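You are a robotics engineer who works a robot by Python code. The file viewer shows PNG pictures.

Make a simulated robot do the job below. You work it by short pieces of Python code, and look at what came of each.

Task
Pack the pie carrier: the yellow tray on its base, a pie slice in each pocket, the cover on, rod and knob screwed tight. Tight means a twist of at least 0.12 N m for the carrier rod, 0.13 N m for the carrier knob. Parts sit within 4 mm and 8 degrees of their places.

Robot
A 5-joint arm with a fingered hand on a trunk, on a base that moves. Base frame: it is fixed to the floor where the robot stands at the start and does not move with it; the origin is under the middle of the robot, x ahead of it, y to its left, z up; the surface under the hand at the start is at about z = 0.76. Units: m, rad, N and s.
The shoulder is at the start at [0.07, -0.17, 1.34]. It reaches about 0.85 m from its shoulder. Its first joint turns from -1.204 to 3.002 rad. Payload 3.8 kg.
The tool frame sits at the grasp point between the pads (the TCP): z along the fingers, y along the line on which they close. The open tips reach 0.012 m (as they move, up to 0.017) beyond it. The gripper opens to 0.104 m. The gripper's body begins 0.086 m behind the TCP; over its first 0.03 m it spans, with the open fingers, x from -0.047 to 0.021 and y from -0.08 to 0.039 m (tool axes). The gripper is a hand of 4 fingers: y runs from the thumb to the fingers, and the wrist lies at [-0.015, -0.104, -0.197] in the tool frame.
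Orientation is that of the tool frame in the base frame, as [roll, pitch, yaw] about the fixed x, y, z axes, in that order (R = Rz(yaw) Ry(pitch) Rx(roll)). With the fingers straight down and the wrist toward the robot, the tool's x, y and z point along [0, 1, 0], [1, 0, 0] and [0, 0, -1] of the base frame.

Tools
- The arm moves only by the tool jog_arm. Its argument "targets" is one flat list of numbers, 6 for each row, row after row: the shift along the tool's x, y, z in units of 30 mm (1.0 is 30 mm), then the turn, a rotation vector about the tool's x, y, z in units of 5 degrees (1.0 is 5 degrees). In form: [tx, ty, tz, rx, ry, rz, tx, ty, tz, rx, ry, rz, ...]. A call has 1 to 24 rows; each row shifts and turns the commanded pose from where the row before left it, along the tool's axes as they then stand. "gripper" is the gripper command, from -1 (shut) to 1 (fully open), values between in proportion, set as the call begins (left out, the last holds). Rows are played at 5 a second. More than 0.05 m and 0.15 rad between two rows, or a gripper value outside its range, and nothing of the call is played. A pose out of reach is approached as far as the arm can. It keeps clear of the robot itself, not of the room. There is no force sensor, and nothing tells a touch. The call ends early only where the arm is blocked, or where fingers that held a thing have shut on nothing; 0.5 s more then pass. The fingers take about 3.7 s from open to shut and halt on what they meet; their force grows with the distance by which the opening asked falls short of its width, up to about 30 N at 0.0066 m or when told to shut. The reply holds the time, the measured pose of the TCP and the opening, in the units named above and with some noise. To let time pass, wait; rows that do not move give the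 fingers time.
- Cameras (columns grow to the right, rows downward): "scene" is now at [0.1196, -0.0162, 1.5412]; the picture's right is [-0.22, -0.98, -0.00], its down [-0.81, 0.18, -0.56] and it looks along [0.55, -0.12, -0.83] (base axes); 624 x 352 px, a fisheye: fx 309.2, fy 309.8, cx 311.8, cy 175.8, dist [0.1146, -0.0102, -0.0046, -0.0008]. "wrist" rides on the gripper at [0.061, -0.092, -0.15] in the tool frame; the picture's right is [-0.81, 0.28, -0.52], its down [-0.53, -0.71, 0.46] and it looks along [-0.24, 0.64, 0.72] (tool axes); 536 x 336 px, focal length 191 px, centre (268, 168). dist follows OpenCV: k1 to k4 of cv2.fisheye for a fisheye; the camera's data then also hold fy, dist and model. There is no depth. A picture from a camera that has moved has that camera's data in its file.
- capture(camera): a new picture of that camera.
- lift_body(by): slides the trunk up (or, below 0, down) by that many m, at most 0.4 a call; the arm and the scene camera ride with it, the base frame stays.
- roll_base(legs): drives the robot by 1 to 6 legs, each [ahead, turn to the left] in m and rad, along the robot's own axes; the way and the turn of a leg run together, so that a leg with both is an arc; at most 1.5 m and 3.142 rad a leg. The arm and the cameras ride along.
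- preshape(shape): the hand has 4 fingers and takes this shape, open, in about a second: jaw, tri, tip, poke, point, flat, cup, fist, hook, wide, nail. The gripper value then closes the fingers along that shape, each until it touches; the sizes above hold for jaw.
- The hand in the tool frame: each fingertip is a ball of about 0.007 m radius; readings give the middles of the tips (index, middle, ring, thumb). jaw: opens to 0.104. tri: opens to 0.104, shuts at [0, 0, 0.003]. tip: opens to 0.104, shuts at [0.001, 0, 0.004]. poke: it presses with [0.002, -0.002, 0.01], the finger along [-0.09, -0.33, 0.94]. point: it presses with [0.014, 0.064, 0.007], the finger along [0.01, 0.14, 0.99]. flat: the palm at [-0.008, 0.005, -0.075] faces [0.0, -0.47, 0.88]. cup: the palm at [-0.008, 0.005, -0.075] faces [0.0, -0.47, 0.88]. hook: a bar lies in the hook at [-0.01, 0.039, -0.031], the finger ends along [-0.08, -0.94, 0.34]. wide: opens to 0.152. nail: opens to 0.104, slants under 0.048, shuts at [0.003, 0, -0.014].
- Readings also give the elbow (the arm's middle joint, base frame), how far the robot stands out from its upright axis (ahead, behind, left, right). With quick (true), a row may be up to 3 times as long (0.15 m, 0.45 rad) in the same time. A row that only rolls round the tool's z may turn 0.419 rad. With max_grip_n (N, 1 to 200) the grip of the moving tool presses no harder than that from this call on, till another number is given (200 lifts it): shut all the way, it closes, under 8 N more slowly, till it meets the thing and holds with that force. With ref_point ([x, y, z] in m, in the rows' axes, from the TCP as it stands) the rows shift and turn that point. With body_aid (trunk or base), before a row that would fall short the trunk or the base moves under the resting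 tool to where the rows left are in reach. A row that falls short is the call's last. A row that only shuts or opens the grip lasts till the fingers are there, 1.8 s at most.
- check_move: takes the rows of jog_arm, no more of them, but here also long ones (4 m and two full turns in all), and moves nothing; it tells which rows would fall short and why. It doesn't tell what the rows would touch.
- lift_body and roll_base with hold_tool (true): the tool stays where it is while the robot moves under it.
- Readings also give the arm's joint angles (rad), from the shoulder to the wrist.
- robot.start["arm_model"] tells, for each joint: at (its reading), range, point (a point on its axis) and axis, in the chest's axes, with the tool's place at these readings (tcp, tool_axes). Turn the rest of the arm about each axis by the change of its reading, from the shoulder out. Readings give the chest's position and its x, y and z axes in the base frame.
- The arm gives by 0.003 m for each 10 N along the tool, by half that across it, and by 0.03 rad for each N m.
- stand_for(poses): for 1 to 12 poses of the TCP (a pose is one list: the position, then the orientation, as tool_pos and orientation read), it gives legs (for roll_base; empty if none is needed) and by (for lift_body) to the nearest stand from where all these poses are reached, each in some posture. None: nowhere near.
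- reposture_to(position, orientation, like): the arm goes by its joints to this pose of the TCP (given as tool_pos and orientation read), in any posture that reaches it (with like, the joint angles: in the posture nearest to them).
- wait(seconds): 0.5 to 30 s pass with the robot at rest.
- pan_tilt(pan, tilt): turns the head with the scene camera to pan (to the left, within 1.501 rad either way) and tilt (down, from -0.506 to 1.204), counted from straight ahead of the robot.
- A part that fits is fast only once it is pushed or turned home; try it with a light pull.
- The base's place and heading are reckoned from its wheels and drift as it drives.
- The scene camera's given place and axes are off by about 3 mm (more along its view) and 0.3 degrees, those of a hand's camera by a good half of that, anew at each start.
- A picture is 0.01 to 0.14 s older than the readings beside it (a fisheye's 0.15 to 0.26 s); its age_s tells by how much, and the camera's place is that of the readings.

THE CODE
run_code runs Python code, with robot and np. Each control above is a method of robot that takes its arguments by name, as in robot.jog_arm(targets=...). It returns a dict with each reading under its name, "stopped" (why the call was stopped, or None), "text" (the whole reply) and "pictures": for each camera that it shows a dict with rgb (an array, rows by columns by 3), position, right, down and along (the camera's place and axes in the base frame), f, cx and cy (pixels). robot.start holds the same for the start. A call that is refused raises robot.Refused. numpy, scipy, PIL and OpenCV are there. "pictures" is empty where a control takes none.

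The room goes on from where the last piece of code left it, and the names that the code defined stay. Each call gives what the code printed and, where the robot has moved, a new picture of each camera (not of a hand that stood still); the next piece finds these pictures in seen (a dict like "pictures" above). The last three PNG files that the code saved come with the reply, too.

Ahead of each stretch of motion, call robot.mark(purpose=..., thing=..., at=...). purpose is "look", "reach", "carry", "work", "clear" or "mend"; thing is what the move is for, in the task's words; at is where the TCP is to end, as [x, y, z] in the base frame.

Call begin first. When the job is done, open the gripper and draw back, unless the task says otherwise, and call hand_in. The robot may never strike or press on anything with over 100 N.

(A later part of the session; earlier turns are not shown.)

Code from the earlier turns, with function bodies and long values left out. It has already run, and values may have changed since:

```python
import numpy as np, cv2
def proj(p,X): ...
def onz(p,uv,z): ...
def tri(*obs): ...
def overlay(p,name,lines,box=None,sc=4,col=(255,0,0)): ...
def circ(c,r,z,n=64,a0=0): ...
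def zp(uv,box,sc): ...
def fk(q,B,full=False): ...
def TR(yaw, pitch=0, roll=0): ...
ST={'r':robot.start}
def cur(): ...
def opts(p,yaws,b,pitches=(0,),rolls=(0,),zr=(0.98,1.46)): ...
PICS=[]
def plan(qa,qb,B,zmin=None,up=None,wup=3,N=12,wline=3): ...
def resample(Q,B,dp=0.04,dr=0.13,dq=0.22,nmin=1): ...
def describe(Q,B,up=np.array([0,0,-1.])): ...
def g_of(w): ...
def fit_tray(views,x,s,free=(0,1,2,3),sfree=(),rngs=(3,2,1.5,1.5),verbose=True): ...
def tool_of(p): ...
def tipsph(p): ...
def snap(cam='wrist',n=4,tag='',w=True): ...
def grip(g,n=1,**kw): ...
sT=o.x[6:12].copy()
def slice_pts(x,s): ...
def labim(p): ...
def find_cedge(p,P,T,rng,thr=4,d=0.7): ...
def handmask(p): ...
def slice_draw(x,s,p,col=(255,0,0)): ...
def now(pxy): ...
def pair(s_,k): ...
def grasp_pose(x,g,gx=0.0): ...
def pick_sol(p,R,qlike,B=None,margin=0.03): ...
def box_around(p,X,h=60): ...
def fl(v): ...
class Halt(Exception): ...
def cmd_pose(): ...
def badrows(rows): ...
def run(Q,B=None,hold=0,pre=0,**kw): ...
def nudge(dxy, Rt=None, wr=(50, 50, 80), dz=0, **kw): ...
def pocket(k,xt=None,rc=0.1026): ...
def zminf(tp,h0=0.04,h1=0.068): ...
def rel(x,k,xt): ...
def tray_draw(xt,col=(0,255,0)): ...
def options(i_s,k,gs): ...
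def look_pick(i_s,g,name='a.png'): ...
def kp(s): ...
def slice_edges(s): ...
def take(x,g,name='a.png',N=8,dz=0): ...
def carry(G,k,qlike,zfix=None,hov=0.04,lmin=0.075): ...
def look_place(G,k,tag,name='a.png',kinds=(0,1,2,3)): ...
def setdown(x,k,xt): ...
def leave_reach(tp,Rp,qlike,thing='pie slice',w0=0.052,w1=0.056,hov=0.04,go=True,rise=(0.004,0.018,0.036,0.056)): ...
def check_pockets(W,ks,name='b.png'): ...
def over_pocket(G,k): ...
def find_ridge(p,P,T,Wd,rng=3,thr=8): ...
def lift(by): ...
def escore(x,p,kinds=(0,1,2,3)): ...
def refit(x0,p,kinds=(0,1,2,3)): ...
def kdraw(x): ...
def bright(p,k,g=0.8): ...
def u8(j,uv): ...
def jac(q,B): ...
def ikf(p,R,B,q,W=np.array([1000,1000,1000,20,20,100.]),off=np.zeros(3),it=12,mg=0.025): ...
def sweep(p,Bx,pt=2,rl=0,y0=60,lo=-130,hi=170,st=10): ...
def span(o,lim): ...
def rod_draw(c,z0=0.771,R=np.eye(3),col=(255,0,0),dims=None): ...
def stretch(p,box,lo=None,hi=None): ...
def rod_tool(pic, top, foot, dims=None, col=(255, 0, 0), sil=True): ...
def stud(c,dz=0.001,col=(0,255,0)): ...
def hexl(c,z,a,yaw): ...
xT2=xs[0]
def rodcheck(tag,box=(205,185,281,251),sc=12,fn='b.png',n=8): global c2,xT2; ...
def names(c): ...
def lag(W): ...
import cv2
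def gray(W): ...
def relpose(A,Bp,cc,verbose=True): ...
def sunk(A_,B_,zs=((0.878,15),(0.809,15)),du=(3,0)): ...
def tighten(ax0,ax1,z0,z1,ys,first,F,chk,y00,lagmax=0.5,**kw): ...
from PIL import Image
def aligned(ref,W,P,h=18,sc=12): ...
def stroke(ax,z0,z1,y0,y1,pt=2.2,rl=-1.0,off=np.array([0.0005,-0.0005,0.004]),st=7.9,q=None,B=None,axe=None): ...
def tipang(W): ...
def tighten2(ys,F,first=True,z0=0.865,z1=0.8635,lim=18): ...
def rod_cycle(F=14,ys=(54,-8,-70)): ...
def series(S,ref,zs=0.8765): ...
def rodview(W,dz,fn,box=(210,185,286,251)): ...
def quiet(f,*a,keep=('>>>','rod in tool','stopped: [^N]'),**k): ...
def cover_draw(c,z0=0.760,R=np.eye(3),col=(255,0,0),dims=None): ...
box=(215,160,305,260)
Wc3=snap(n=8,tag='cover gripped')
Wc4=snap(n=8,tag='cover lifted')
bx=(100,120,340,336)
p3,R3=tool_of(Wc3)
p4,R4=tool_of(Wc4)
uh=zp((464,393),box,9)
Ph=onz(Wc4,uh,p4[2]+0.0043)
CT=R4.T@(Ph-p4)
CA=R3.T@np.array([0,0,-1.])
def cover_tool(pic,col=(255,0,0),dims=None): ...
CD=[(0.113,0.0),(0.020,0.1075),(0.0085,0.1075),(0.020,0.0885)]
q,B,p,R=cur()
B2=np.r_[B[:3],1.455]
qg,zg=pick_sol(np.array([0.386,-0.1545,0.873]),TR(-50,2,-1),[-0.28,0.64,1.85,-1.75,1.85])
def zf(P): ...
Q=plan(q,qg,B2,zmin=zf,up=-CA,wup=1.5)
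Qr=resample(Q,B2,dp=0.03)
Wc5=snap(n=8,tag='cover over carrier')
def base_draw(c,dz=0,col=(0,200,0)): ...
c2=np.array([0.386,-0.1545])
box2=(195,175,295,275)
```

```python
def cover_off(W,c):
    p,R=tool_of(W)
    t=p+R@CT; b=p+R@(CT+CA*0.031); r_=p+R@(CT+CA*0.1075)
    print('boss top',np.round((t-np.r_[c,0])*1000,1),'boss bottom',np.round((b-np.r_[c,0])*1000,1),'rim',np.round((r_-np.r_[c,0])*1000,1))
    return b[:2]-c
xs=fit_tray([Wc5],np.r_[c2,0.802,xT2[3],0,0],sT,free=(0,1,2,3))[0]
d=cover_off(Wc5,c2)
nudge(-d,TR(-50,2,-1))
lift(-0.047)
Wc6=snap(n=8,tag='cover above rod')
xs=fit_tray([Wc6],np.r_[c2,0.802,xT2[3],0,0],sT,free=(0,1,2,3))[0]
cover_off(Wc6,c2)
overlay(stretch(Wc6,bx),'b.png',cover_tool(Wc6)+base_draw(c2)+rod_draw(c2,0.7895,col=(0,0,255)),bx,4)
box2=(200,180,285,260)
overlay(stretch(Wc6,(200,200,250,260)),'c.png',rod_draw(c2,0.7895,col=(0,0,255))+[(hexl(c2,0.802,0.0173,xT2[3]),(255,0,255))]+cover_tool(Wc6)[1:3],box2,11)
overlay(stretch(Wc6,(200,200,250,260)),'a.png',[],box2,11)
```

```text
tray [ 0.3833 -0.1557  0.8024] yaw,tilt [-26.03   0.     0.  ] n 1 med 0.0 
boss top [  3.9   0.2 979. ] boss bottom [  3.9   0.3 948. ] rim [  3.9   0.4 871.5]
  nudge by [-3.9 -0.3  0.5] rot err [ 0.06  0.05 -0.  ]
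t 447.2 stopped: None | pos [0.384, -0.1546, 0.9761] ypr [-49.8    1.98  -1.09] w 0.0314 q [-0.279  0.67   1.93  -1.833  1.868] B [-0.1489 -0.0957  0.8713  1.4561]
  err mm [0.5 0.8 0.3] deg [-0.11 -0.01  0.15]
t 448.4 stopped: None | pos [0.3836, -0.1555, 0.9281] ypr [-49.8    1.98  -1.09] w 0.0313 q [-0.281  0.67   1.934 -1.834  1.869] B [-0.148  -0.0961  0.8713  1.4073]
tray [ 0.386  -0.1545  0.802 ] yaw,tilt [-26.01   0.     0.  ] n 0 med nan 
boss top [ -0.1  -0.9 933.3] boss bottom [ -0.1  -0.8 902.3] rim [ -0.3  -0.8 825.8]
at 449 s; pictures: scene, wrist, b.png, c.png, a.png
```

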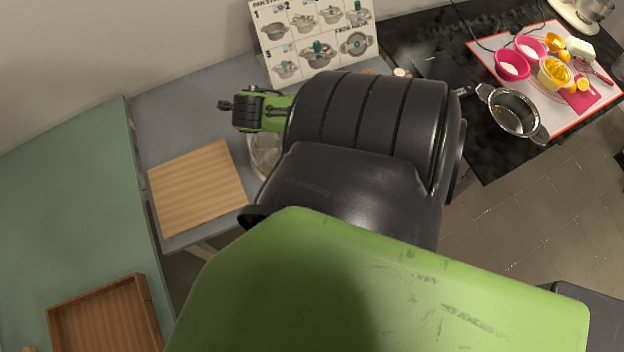

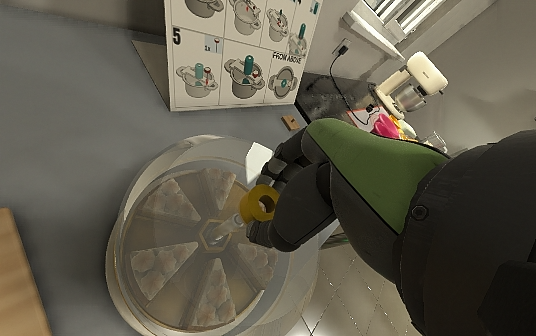

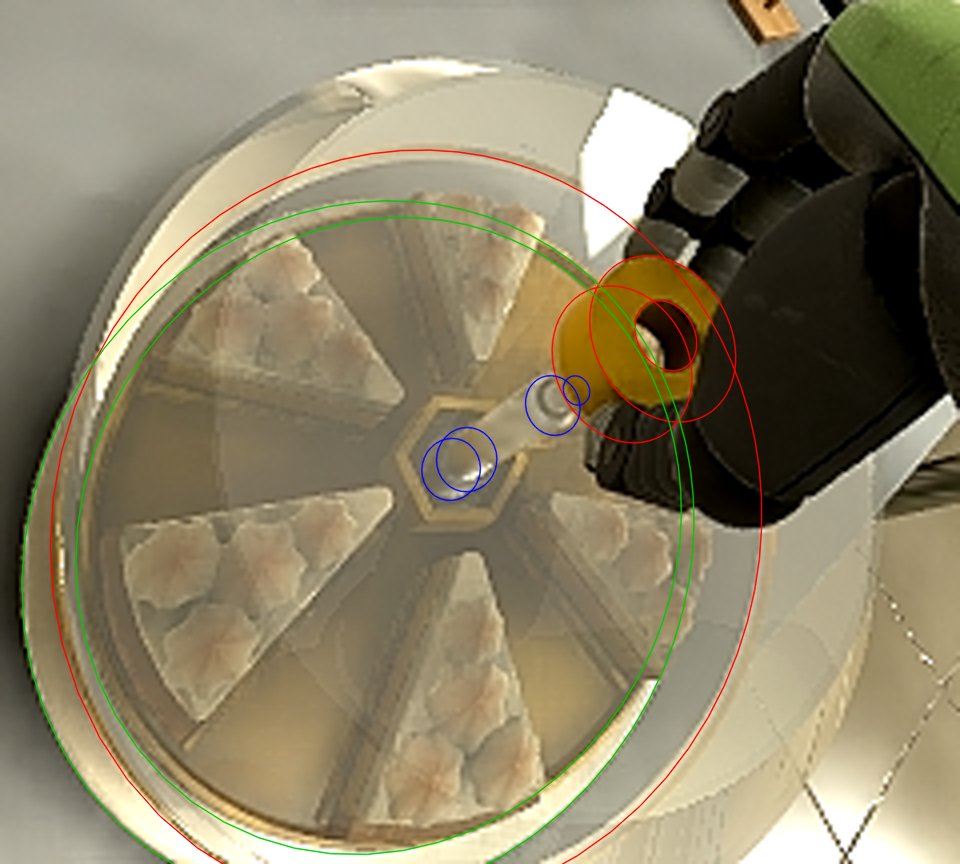

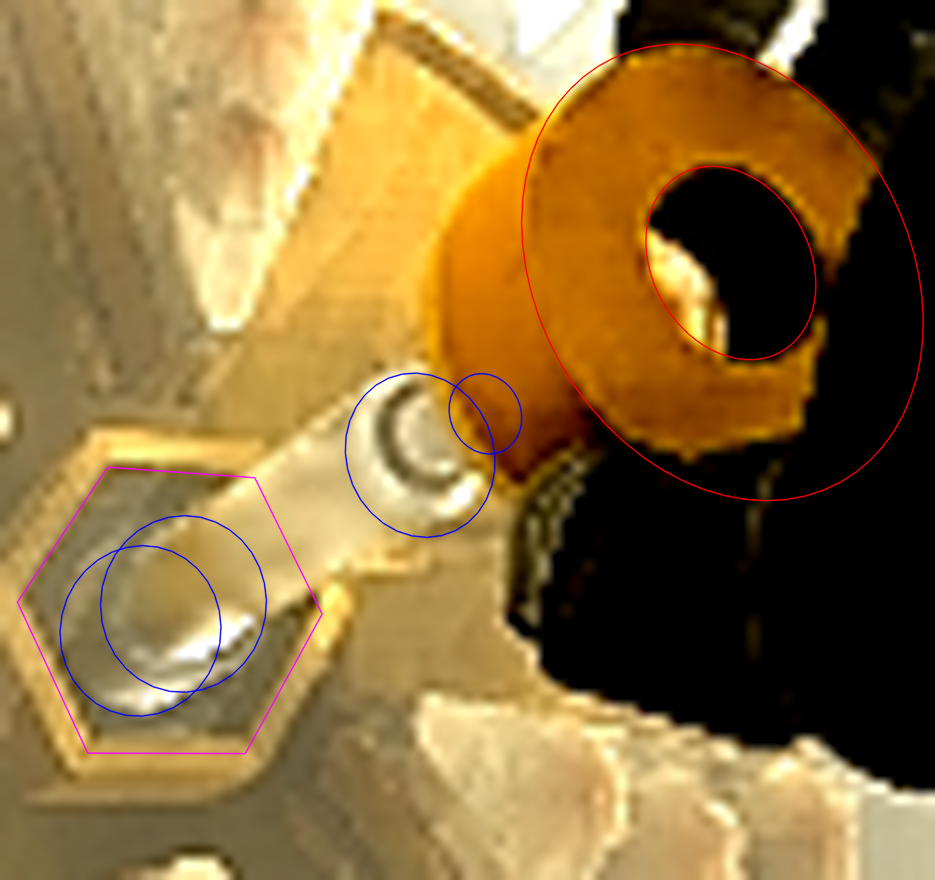

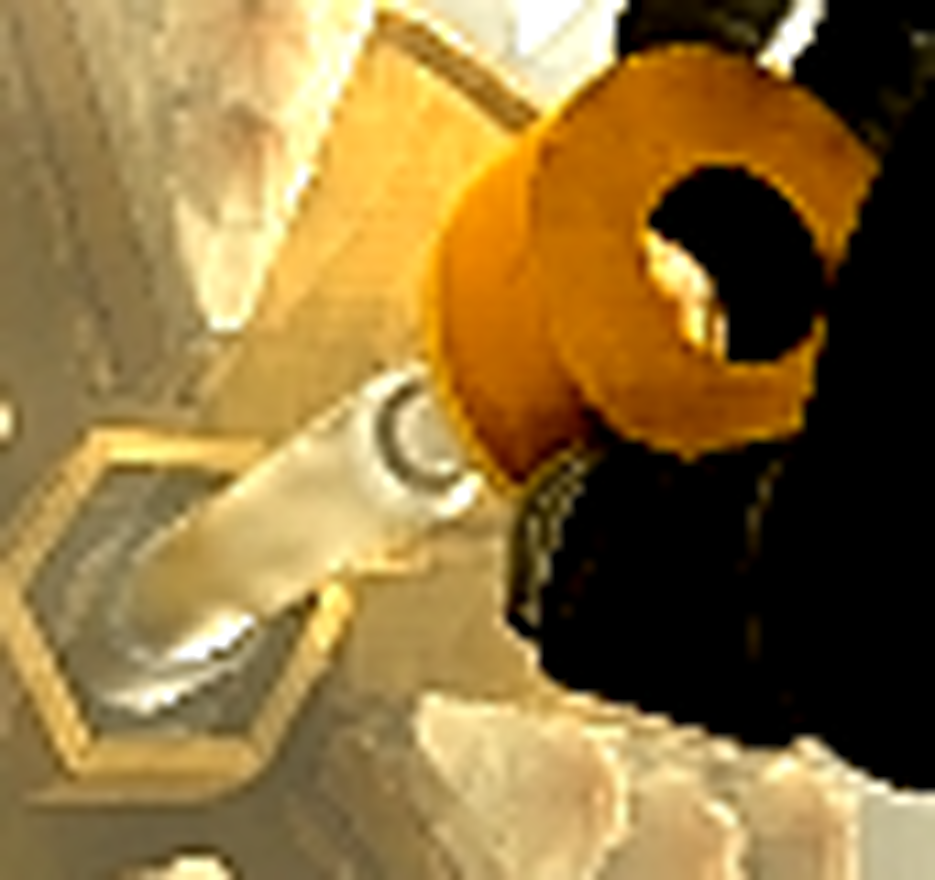

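```python
nudge(np.array([0.0009,0.0007]),TR(-50,2,-1))
lift(-0.043)
Wc7=snap(n=8,tag='cover on rod')
cover_off(Wc7,c2); print(lag(Wc7))
overlay(stretch(Wc7,bx),'b.png',cover_tool(Wc7)+base_draw(c2),bx,4)
overlay(stretch(Wc7,box2),'c.png',rod_draw(c2,0.7905,col=(0,0,255))+[(hexl(c2,0.802,0.0173,xT2[3]),(255,0,255))]+cover_tool(Wc7)[1:3],box2,11)
```

```text
nudge by [0.9 0.7 0.5] rot err [ 0.07  0.06 -0.  ]
t 449.3 stopped: None | pos [0.3857, -0.1555, 0.9291] ypr [-49.8    1.98  -1.09] w 0.0313 q [-0.278  0.67   1.93  -1.834  1.868] B [-0.1478 -0.0962  0.8713  1.4073]
  err mm [ 0.4 -0.7  0.3] deg [-0.13  0.1   0.34]
t 450.4 stopped: None | pos [0.3842, -0.1551, 0.8865] ypr [-49.8    1.98  -1.09] w 0.0313 q [-0.276  0.67   1.93  -1.834  1.866] B [-0.1508 -0.0961  0.8713  1.3661]
boss top [ -1.1  -0.5 890.3] boss bottom [ -1.1  -0.4 859.3] rim [ -1.3  -0.4 782.8]
(array([-0.0812,  0.1189,  0.3475]), array([-0.5917, -0.9419,  0.0145]))
at 451 s; pictures: scene, wrist, b.png, c.png
```

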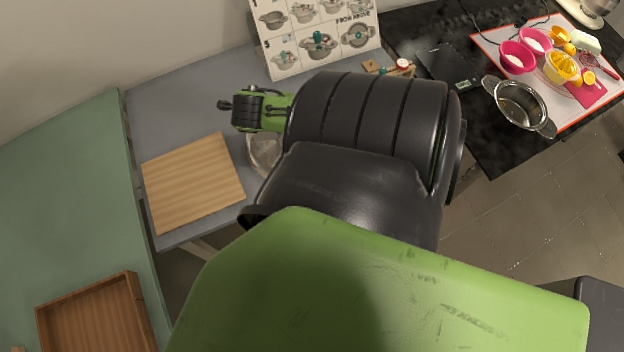

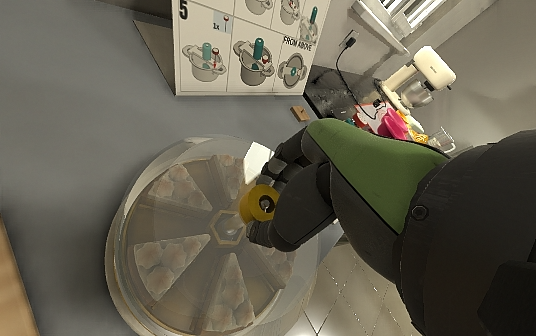

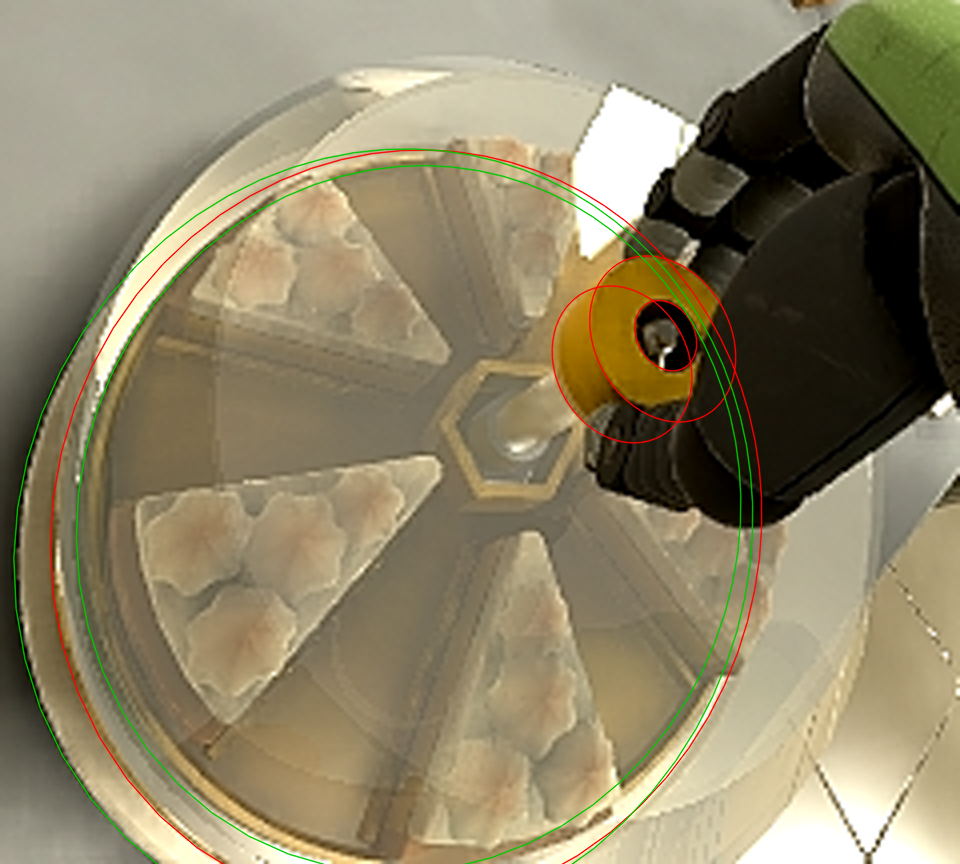

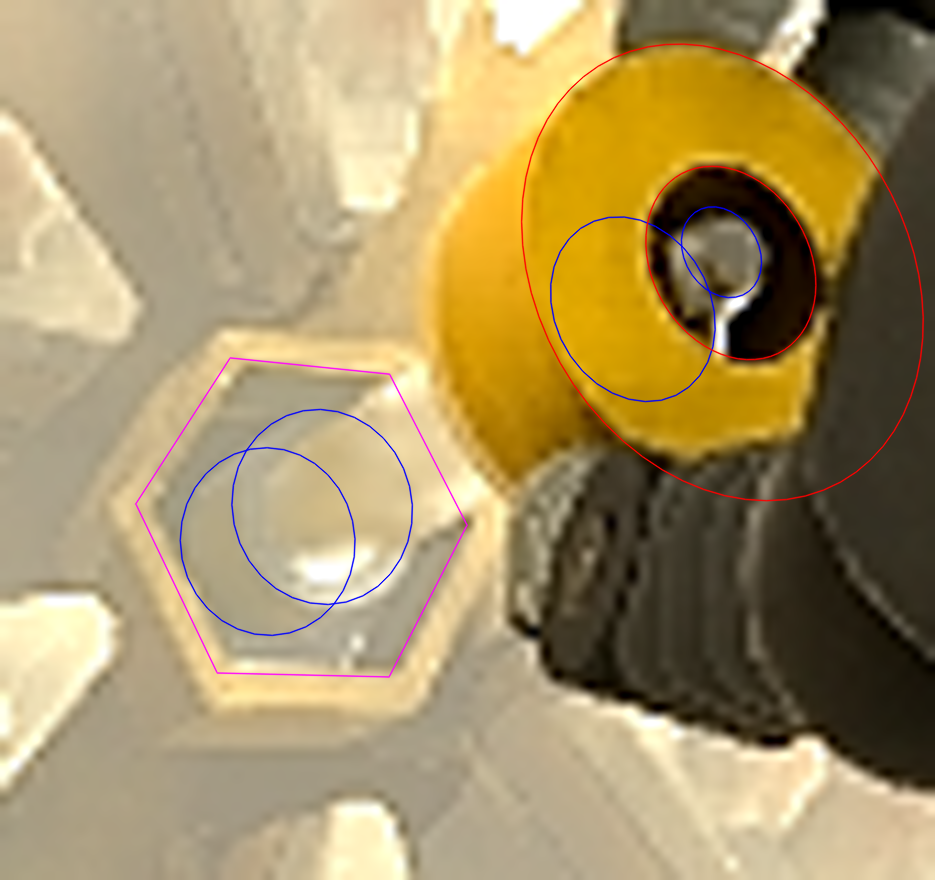

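```python
lift(-0.0135)
Wc8=snap(n=8,tag='cover seated')
cover_off(Wc8,c2); print(lag(Wc8),ST['r']['fingertips'])
overlay(stretch(Wc8,bx),'b.png',cover_tool(Wc8)+base_draw(c2),bx,4)
overlay(stretch(Wc8,box2),'c.png',rod_draw(c2,0.7905,col=(0,0,255))+[(hexl(c2,0.802,0.0173,xT2[3]),(255,0,255))]+cover_tool(Wc8)[1:3],box2,11)
```

```text
t 451.7 stopped: None | pos [0.3858, -0.1548, 0.8754] ypr [-49.92   2.1   -0.86] w 0.0315 q [-0.274  0.672  1.934 -1.84   1.866] B [-0.1504 -0.0956  0.8711  1.3514]
boss top [  0.4   0.2 879.6] boss bottom [  0.5   0.3 848.6] rim [  0.6   0.4 772.1]
(array([-0.0194, -0.1034,  0.2342]), array([ 0.9101, -0.2421,  2.9836])) [[0.0088, 0.0233, 0.0037], [-0.0087, 0.0228, 0.0045], [-0.0248, -0.0035, -0.0653], [-0.0001, -0.025, 0.0035]]
at 452 s; pictures: scene, wrist, b.png, c.png
```

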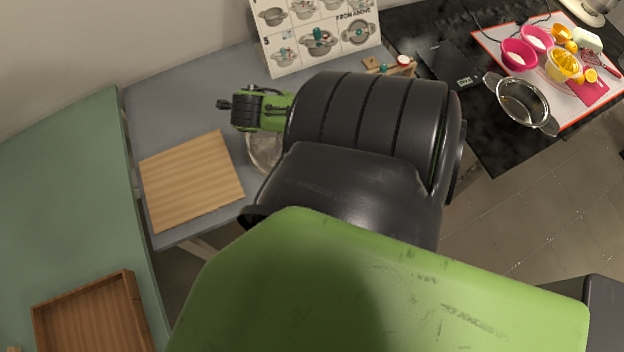

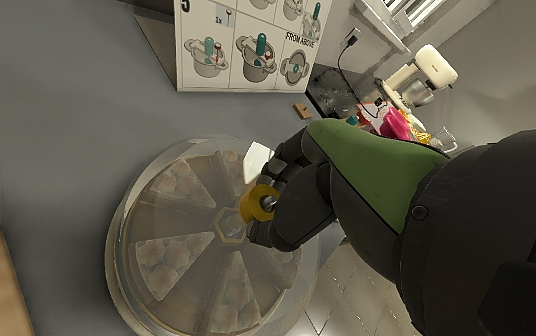

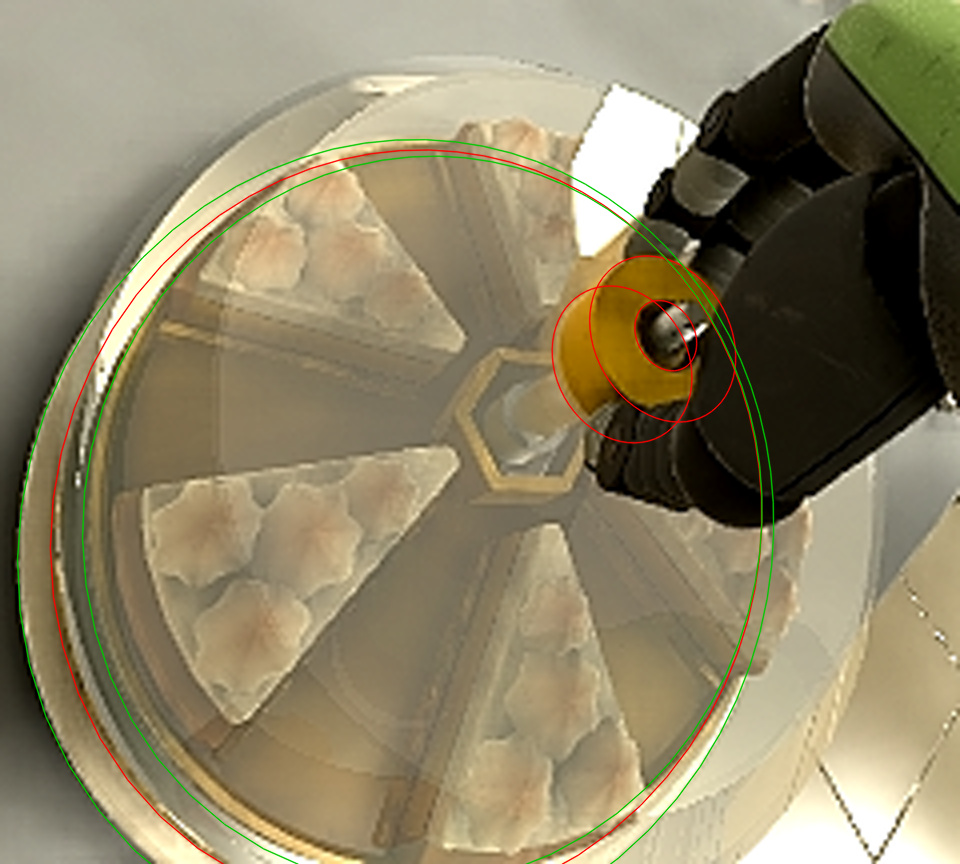

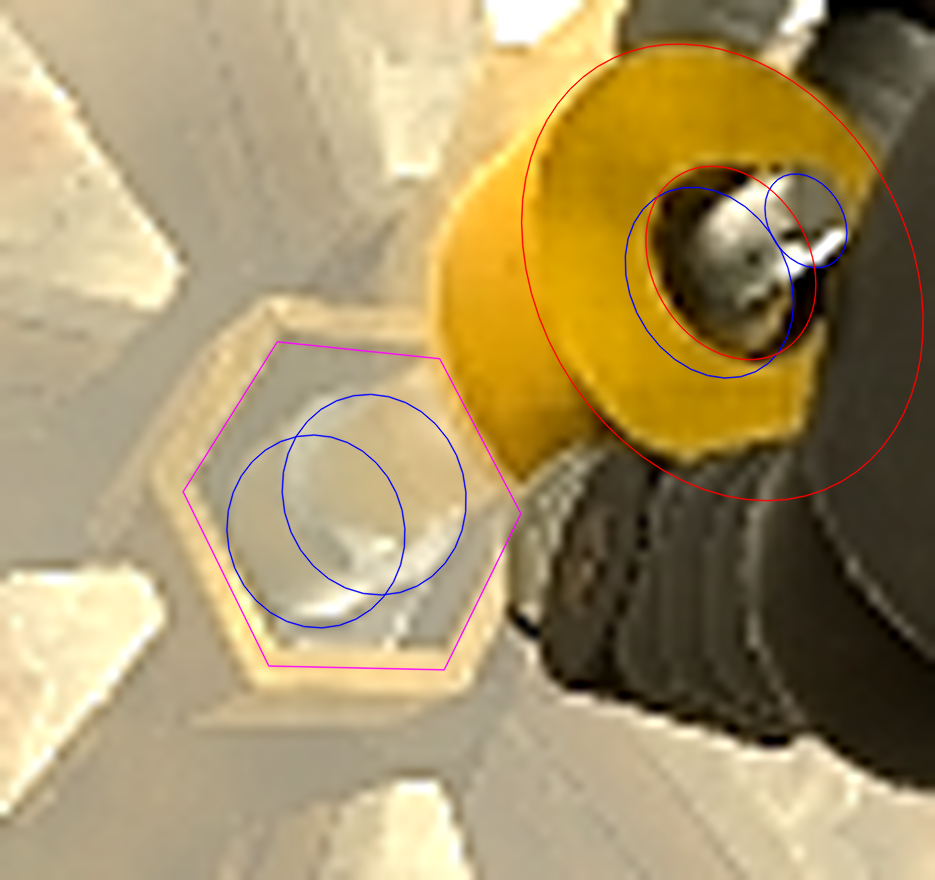

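```python
kp=np.array([0.36,-0.33,0.79])
cand=[]
for i,W in enumerate(PICS):
    if W.get('cam')!='wrist' or 'r' not in W: continue
    u=proj(W,kp[None])[0] if np.ndim(proj(W,kp[None]))==2 else proj(W,kp)
    dpt=(kp-np.array(W['position']))@np.array(W['along'])
    if dpt>0 and 20<u[0]<516 and 15<u[1]<321:
        hidden=cv2.pointPolygonTest(np.array([(245,190),(300,115),(360,115),(536,120),(536,336),(410,336),(335,220),(290,255),(240,255)],np.int32),(float(u[0]),float(u[1])),False)>0
        if not hidden: cand.append(i); print(i,W['tag'],np.round(u),round(dpt,2),round(W['r']['time_s']),np.round(W['position'],2))
```

```text
0 start [209. 270.] 0.3 0 [ 0.31 -0.24  1.13]
17 above tray [354. 250.] 0.29 43 [ 0.31 -0.07  0.99]
19 slice hover [354. 250.] 0.29 44 [ 0.31 -0.07  0.99]
21 above tray again [353. 249.] 0.29 47 [ 0.31 -0.07  0.99]
31 after slice 1 [336. 315.] 0.33 70 [ 0.29 -0.02  1.08]
32 hover slice 0 [360. 103.] 0.46 74 [0.48 0.15 0.99]
33 gripped [374.  91.] 0.43 78 [0.48 0.15 0.95]
34 over pocket [297. 298.] 0.22 83 [ 0.32 -0.18  1.  ]
35 over pocket low [313. 304.] 0.19 85 [ 0.32 -0.18  0.97]
36 in pocket [321. 304.] 0.19 86 [ 0.31 -0.18  0.96]
37 left [287. 292.] 0.23 88 [ 0.32 -0.18  1.02]
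62 new heading [196. 184.] 0.25 199 [ 0.28 -0.2   1.02]
79 turn -8 [336. 283.] 0.28 247 [ 0.3  -0.08  1.01]
85 turn -29 [332. 237.] 0.31 261 [ 0.34 -0.06  1.01]
90 turn -29 [331. 236.] 0.32 274 [ 0.33 -0.06  1.01]
95 turn -8 [335. 284.] 0.28 286 [ 0.3  -0.08  1.01]
100 turn -8 [334. 283.] 0.28 298 [ 0.3  -0.08  1.01]
104 turn -8 [336. 282.] 0.28 310 [ 0.3  -0.08  1.01]
108 turn -8 [335. 284.] 0.28 322 [ 0.3  -0.08  1.01]
113 turn -23 [334. 249.] 0.31 335 [ 0.33 -0.06  1.01]
117 turn -8 [335. 284.] 0.28 346 [ 0.3  -0.08  1.01]
121 turn -8 [336. 284.] 0.28 357 [ 0.3  -0.08  1.01]
125 turn -8 [336. 284.] 0.28 369 [ 0.3  -0.08  1.01]
129 turn -8 [336. 284.] 0.28 381 [ 0.3  -0.08  1.01]
133 turn -8 [336. 283.] 0.28 392 [ 0.3  -0.08  1.01]
137 turn -8 [335. 284.] 0.28 404 [ 0.3  -0.08  1.01]
144 turn -2 [334. 297.] 0.26 420 [ 0.29 -0.09  1.01]
145 open [335. 298.] 0.26 422 [ 0.29 -0.09  1.01]
146 closed [334. 296.] 0.26 424 [ 0.29 -0.09  1.01]
147 twist early [332. 243.] 0.31 425 [ 0.33 -0.06  1.01]
148 twisted [332. 243.] 0.31 426 [ 0.33 -0.06  1.01]
149 open [334. 245.] 0.31 428 [ 0.33 -0.06  1.01]
at 452 s; pictures: none, as the robot has not moved
```

```python
from PIL import ImageDraw
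def tile(W,P,h=30,sc=8,lines=()):
    u=np.ravel(proj(W,np.array(P)[None])); x0,y0=int(u[0])-h,int(u[1])-h
    im=np.asarray(W['rgb'],np.float32); im=np.pad(im,((60,60),(60,60),(0,0)))[y0+60:y0+60+2*h,x0+60:x0+60+2*h]
    im=np.clip(255*(im/np.percentile(im,99.5))**0.7,0,255).astype(np.uint8)
    I=Image.fromarray(im).resize((2*h*sc,2*h*sc),Image.BICUBIC); dr=ImageDraw.Draw(I)
    for X,col in lines:
        uv=(proj(W,X)-[x0,y0]+0.5)*sc; dr.line([tuple(a) for a in uv],fill=col)
    return np.asarray(I),(x0,y0)
ids=[0,62,36,34,145,149]
def sheet(ids,P,lines=(),fn='a.png',**k):
    T=[tile(PICS[i] if isinstance(i,int) else i,P,lines=lines,**k) for i in ids]
    rows=[np.hstack([t[0] for t in T[j:j+3]]) for j in range(0,len(T),3)]
    Image.fromarray(np.vstack(rows)).save(fn); return [t[1] for t in T]
org=sheet(ids,kp); print(org)
```

```text
[(179, 239), (166, 153), (290, 273), (267, 267), (305, 268), (303, 214)]
at 452 s; pictures: a.png
```

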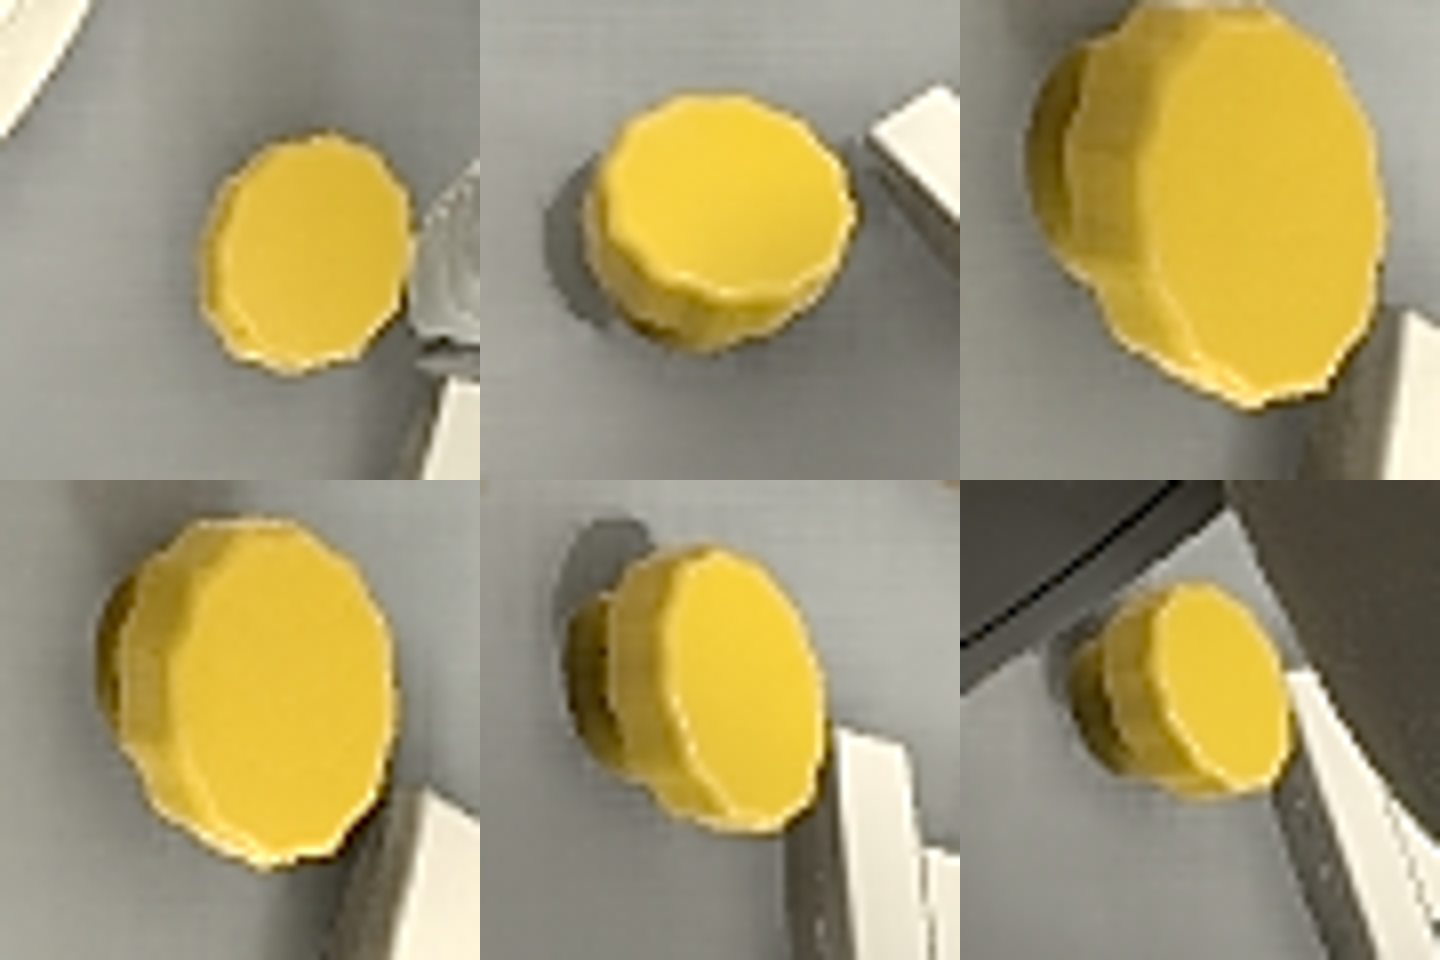

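```python
uvs=[(315,250),(248,197),(302,203),(285,210),(265,208),(260,206)]
U={i:np.array(o)+np.array(u)/8-0.5 for i,o,u in zip(ids,org,uvs)}
print(tri(*[(PICS[i],U[i]) for i in (62,145,149)]))
print(tri(*[(PICS[i],U[i]) for i in (0,36,34)]))
for z_ in (0.79,0.795): print([np.round(onz(PICS[i],U[i],z_)[:2],4) for i in ids])
KD=[(0.0145,0.0),(0.0205,0.017),(0.0205,0.032)]
kc=onz(PICS[62],U[62],0.792)
sheet(ids,kp,lines=cover_draw(kc,0.760,dims=KD))
```

```text
(array([ 0.3681, -0.3365,  0.7894]), [array([0.05, 0.06]), array([ 0.3 , -0.23]), array([-0.2 ,  0.19])])
(array([ 0.3707, -0.347 ,  0.7751]), [array([ 0.27, -1.99]), array([-1.62,  1.51]), array([1.07, 1.51])])
[array([ 0.3653, -0.3436]), array([ 0.368 , -0.3361]), array([ 0.3684, -0.3352]), array([ 0.3677, -0.334 ]), array([ 0.3674, -0.3352]), array([ 0.3683, -0.3363])]
[array([ 0.3644, -0.3421]), array([ 0.3662, -0.3332]), array([ 0.3668, -0.3307]), array([ 0.3664, -0.3303]), array([ 0.3658, -0.3295]), array([ 0.3674, -0.33  ])]
at 452 s; pictures: a.png
```

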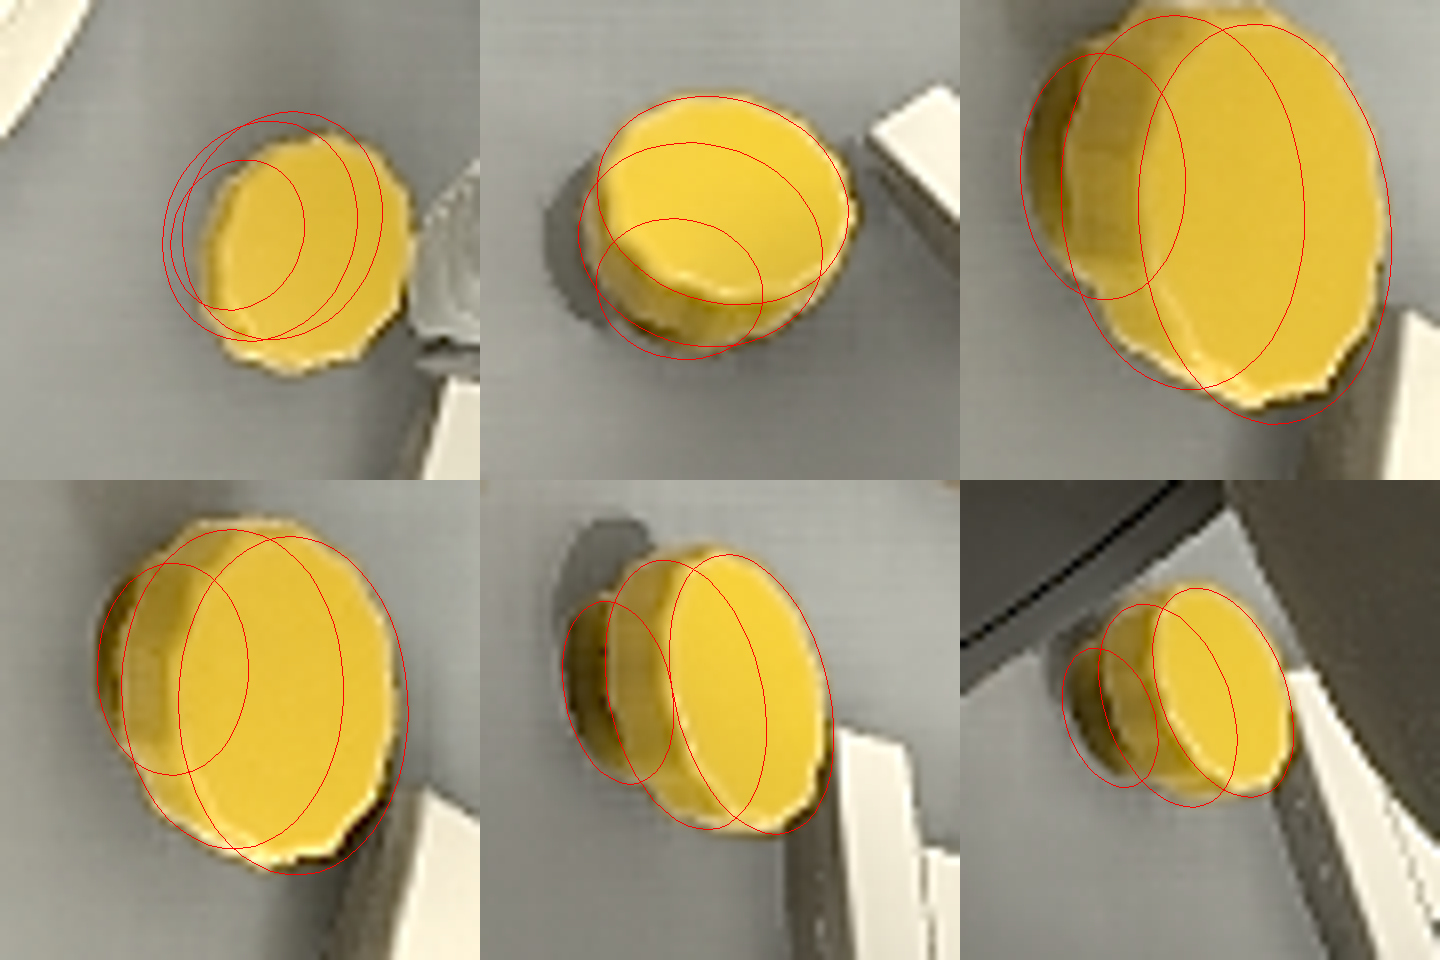

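```python
kc=np.array([0.3681,-0.3363]); KD=[(0.014,0.0),(0.021,0.0155),(0.021,0.030)]
print(tri((PICS[62],np.array(org[1])+np.array([390,137])/8-0.5),(PICS[145],np.array(org[4])+np.array([358,248])/8-0.5)))
overlay(PICS[62],'a.png',[],(120,100,330,280),5)
q,B,p,R=cur()
opts(np.array([kc[0],kc[1],0.7865]),range(-60,50,10),B[:3],pitches=(2,),rolls=(-1,))
```

```text
(array([ 0.3723, -0.3774,  0.7749]), [array([-0.22, -0.45]), array([-0.14,  0.55])])
    -60 2 -1 [([-0.42, 0.63, 1.22, -1.11, 2.09], 1.439)]
    -50 2 -1 [([-0.56, 0.71, 1.4, -1.08, 2.05], 1.411)]
    -40 2 -1 [([-0.71, 0.81, 1.55, -1.03, 2.06], 1.379)]
    -30 2 -1 [([-0.95, 1.03, 1.74, -0.98, 2.2], 1.332)]
    30 2 -1 [([-0.68, 0.77, 1.04, 0.2, 1.01], 1.426)]
    40 2 -1 [([-0.8, 0.88, 1.13, 0.28, 1.0], 1.394)]
at 452 s; pictures: a.png
```

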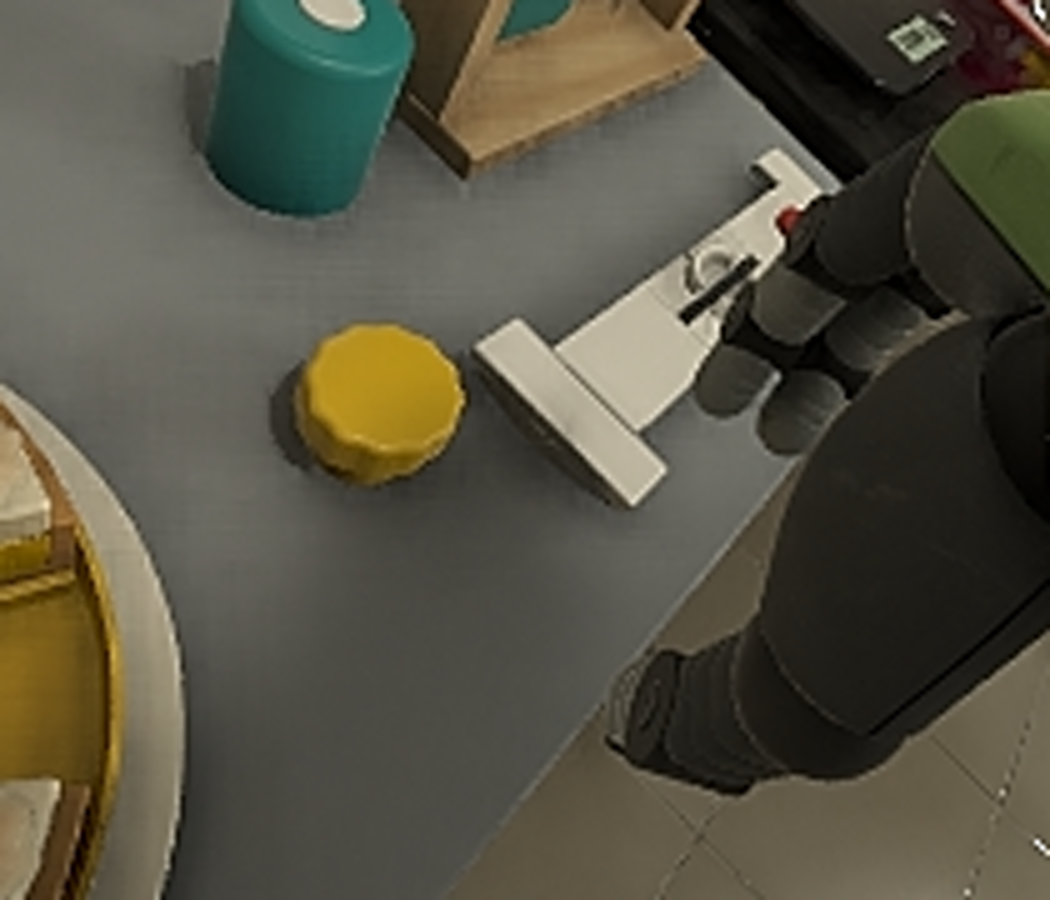

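```python
Rk=TR(-35,2,-1)
qk,zk=pick_sol(np.array([kc[0],kc[1],0.7865]),Rk,[-0.8,0.9,1.65,-1.0,2.1]); print(qk,zk)
B2=np.r_[B[:3],1.435]
def zf(P):
    d=np.linalg.norm(P[:2]-[0.386,-0.1545]); return float(np.interp(d,[0,0.07,0.12,0.183],[0.93,0.92,0.895,0.86]))
Q=plan(q,qk,B2,zmin=zf,up=np.array([0,0,-1.]),wup=0.5)
Qr=resample(Q,B2,dp=0.035)
describe(Qr,B2)
```

```text
[-0.8081  0.892   1.636  -1.0042  2.0897] 1.359826810153611
[-0.33  0.7   1.93 -1.77  1.89] tcp [ 0.385 -0.168  0.949] ypr [-48.   3.  -0.] tilt 3 wrist [ 0.3  -0.09  1.14] elbow [ 0.15 -0.33  1.18]
[-0.45  0.75  1.91 -1.63  1.93] tcp [ 0.383 -0.199  0.932] ypr [-45.   4.  -0.] tilt 4 wrist [ 0.29 -0.13  1.12] elbow [ 0.15 -0.36  1.2 ]
[-0.55  0.8   1.87 -1.5   1.98] tcp [ 0.382 -0.23   0.917] ypr [-42.   5.  -0.] tilt 5 wrist [ 0.28 -0.16  1.11] elbow [ 0.15 -0.38  1.22]
[-0.64  0.84  1.82 -1.36  2.02] tcp [ 0.379 -0.261  0.902] ypr [-39.   5.  -1.] tilt 5 wrist [ 0.28 -0.19  1.09] elbow [ 0.15 -0.4   1.24]
[-0.72  0.87  1.76 -1.22  2.05] tcp [ 0.376 -0.291  0.886] ypr [-37.   4.  -1.] tilt 4 wrist [ 0.27 -0.23  1.08] elbow [ 0.14 -0.41  1.25]
[-0.78  0.89  1.68 -1.08  2.08] tcp [ 0.371 -0.321  0.869] ypr [-36.   3.  -1.] tilt 3 wrist [ 0.27 -0.26  1.06] elbow [ 0.14 -0.42  1.26]
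[-0.81  0.89  1.64 -1.    2.09] tcp [ 0.368 -0.336  0.862] ypr [-35.   2.  -1.] tilt 2 wrist [ 0.27 -0.28  1.06] elbow [ 0.14 -0.42  1.27]
at 452 s; pictures: none, as the robot has not moved
```

```python
robot.mark(purpose='clear',thing='cover',at=[0.385,-0.155,0.956])
grip(g_of(0.060),1)
lift(1.435-cur()[1][3])
Wc9=snap(n=8,tag='above cover')
robot.mark(purpose='reach',thing='carrier knob',at=[0.368,-0.336,0.7865])
run(Qr)
Wk1=snap(n=8,tag='over knob')
overlay(stretch(Wc9,bx),'a.png',cover_draw(c2,0.771)+base_draw(c2),bx,4)
overlay(stretch(Wc9,bx),'c.png',[],bx,4)
b3=(190,185,280,275)
overlay(stretch(Wk1,b3),'b.png',cover_draw(kc,0.760,dims=KD),b3,9)
```

```text
t 453.8 stopped: None | pos [0.3856, -0.1533, 0.8731] ypr [-49.92   1.81  -0.92] w 0.0643 q [-0.272  0.667  1.93  -1.836  1.864] B [-0.1502 -0.0953  0.8713  1.3514]
  tips [[0.009, 0.0367, 0.0034], [-0.009, 0.0376, 0.0043], [-0.0251, -0.0073, -0.0561], [0.0006, -0.0445, 0.0022]]
t 455.3 stopped: None | pos [0.3858, -0.1548, 0.955] ypr [-49.86   2.04  -1.03] w 0.0604 q [-0.276  0.67   1.93  -1.836  1.866] B [-0.149  -0.0965  0.8713  1.4344]
t 457.8 stopped: None | pos [0.3697, -0.3392, 0.8614] ypr [-34.9    2.04  -1.03] w 0.0604 q [-0.812  0.895  1.632 -0.998  2.093] B [-0.1493 -0.0962  0.8713  1.4344]
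  err mm [ 0.4 -1.6  0. ] deg [-0.04 -0.    0.1 ]
at 458 s; pictures: scene, wrist, a.png, c.png, b.png
```

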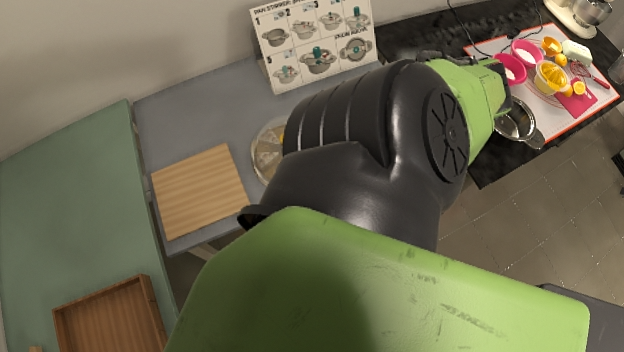

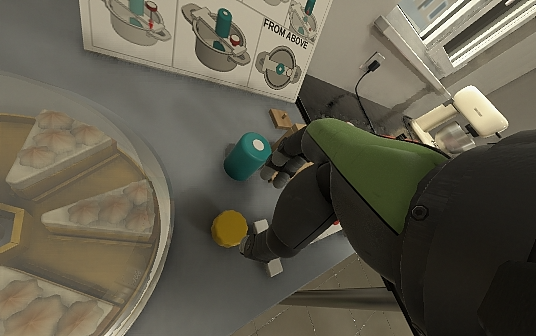

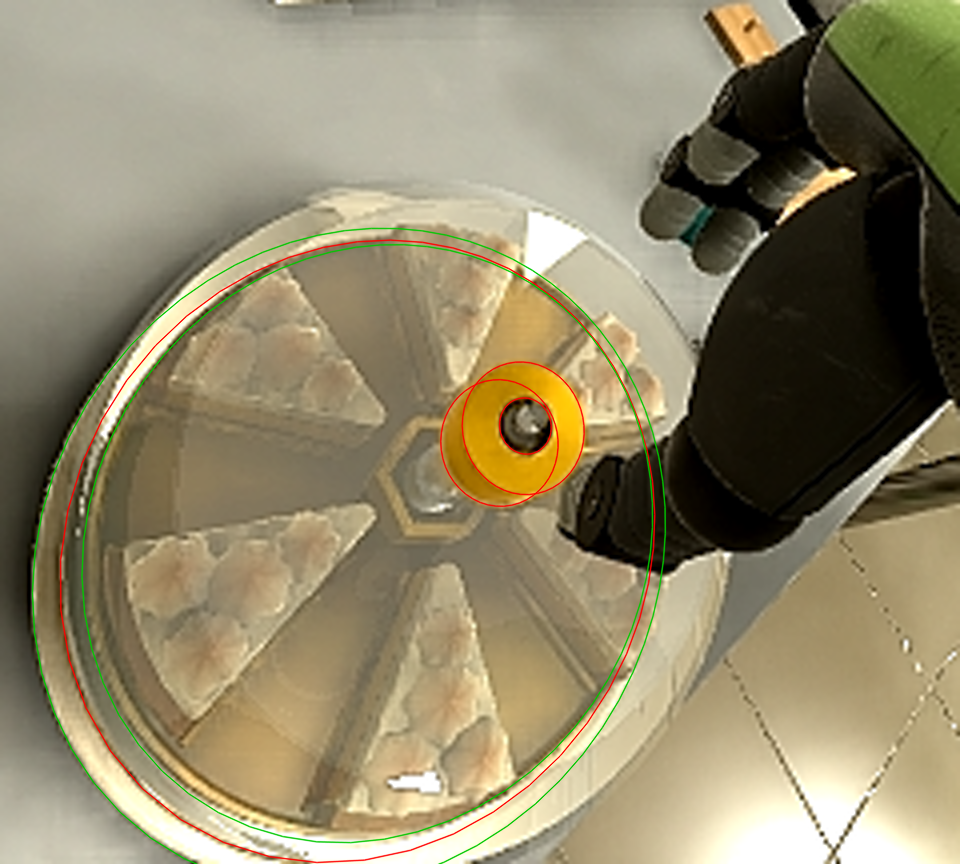

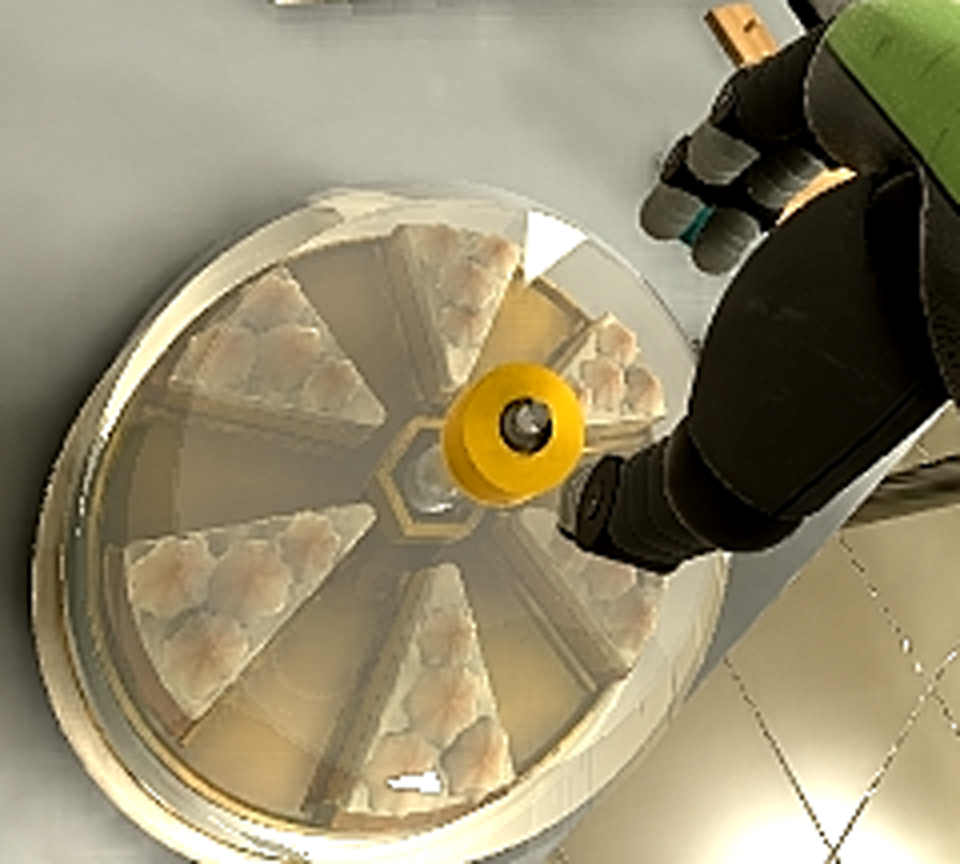

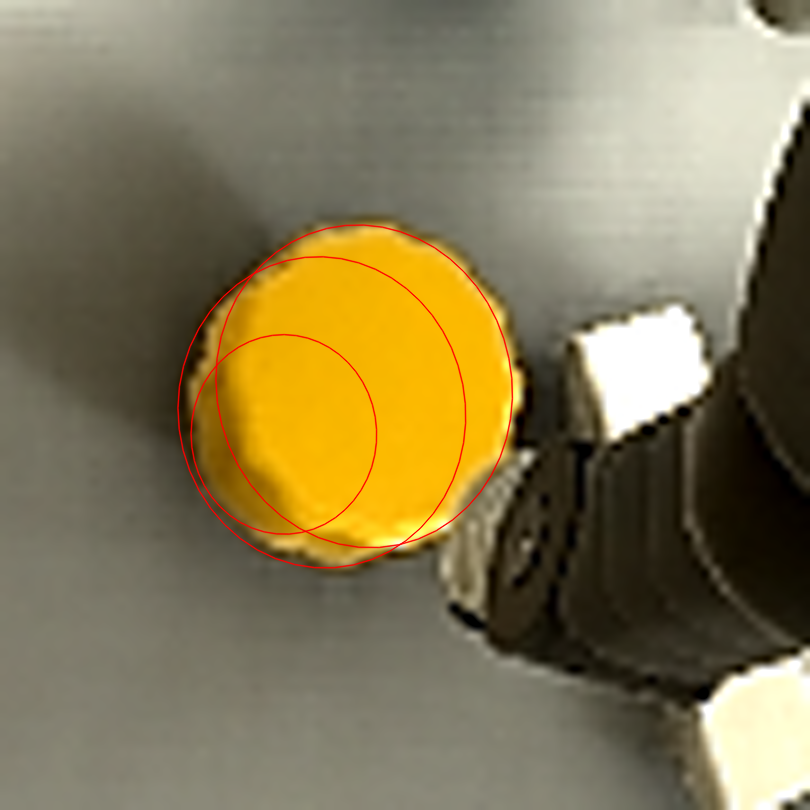

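```python
uk=zp((373,385),b3,9)
print(tri((PICS[62],U[62]),(PICS[145],U[145]),(PICS[149],U[149]),(Wk1,uk)))
kc=onz(Wk1,uk,0.790)[:2]; p,R=tool_of(Wk1); print(kc,p)
d=kc-(p+R@[0.0005,0.0005,0.004])[:2]; print(d)
if np.linalg.norm(d)>0.0015: nudge(d,Rk)
lift(0.7862-cmd_pose()[0][2])
Wk2=snap(n=8,tag='at knob')
box=(215,160,305,260)
overlay(stretch(Wk2,box),'b.png',cover_draw(kc,0.760,dims=KD)+tipsph(Wk2),box,9)
print(tool_of(Wk2)[0])
```

```text
(array([ 0.368 , -0.3367,  0.7893]), [array([0.19, 0.14]), array([ 0.32, -0.07]), array([-0.16,  0.31]), array([-0.21, -0.46])])
[ 0.3672 -0.3365] [ 0.3697 -0.3394  0.8615]
[-0.0032  0.0029]
  nudge by [-3.2  2.9  0.6] rot err [ 0.03  0.13 -0.01]
t 459.3 stopped: None | pos [0.3667, -0.3354, 0.8621] ypr [-35.02   1.87  -1.15] w 0.0604 q [-0.815  0.894  1.649 -1.014  2.093] B [-0.1494 -0.0964  0.8713  1.4344]
  err mm [ 0.8 -0.8  0.1] deg [-0.13  0.02  0.03]
t 460.8 stopped: None | pos [0.3639, -0.335, 0.7867] ypr [-35.02   1.75  -1.2 ] w 0.0604 q [-0.813  0.89   1.649 -1.016  2.091] B [-0.149  -0.0963  0.8713  1.3594]
[ 0.3642 -0.3351  0.7864]
at 461 s; pictures: scene, wrist, b.png
```

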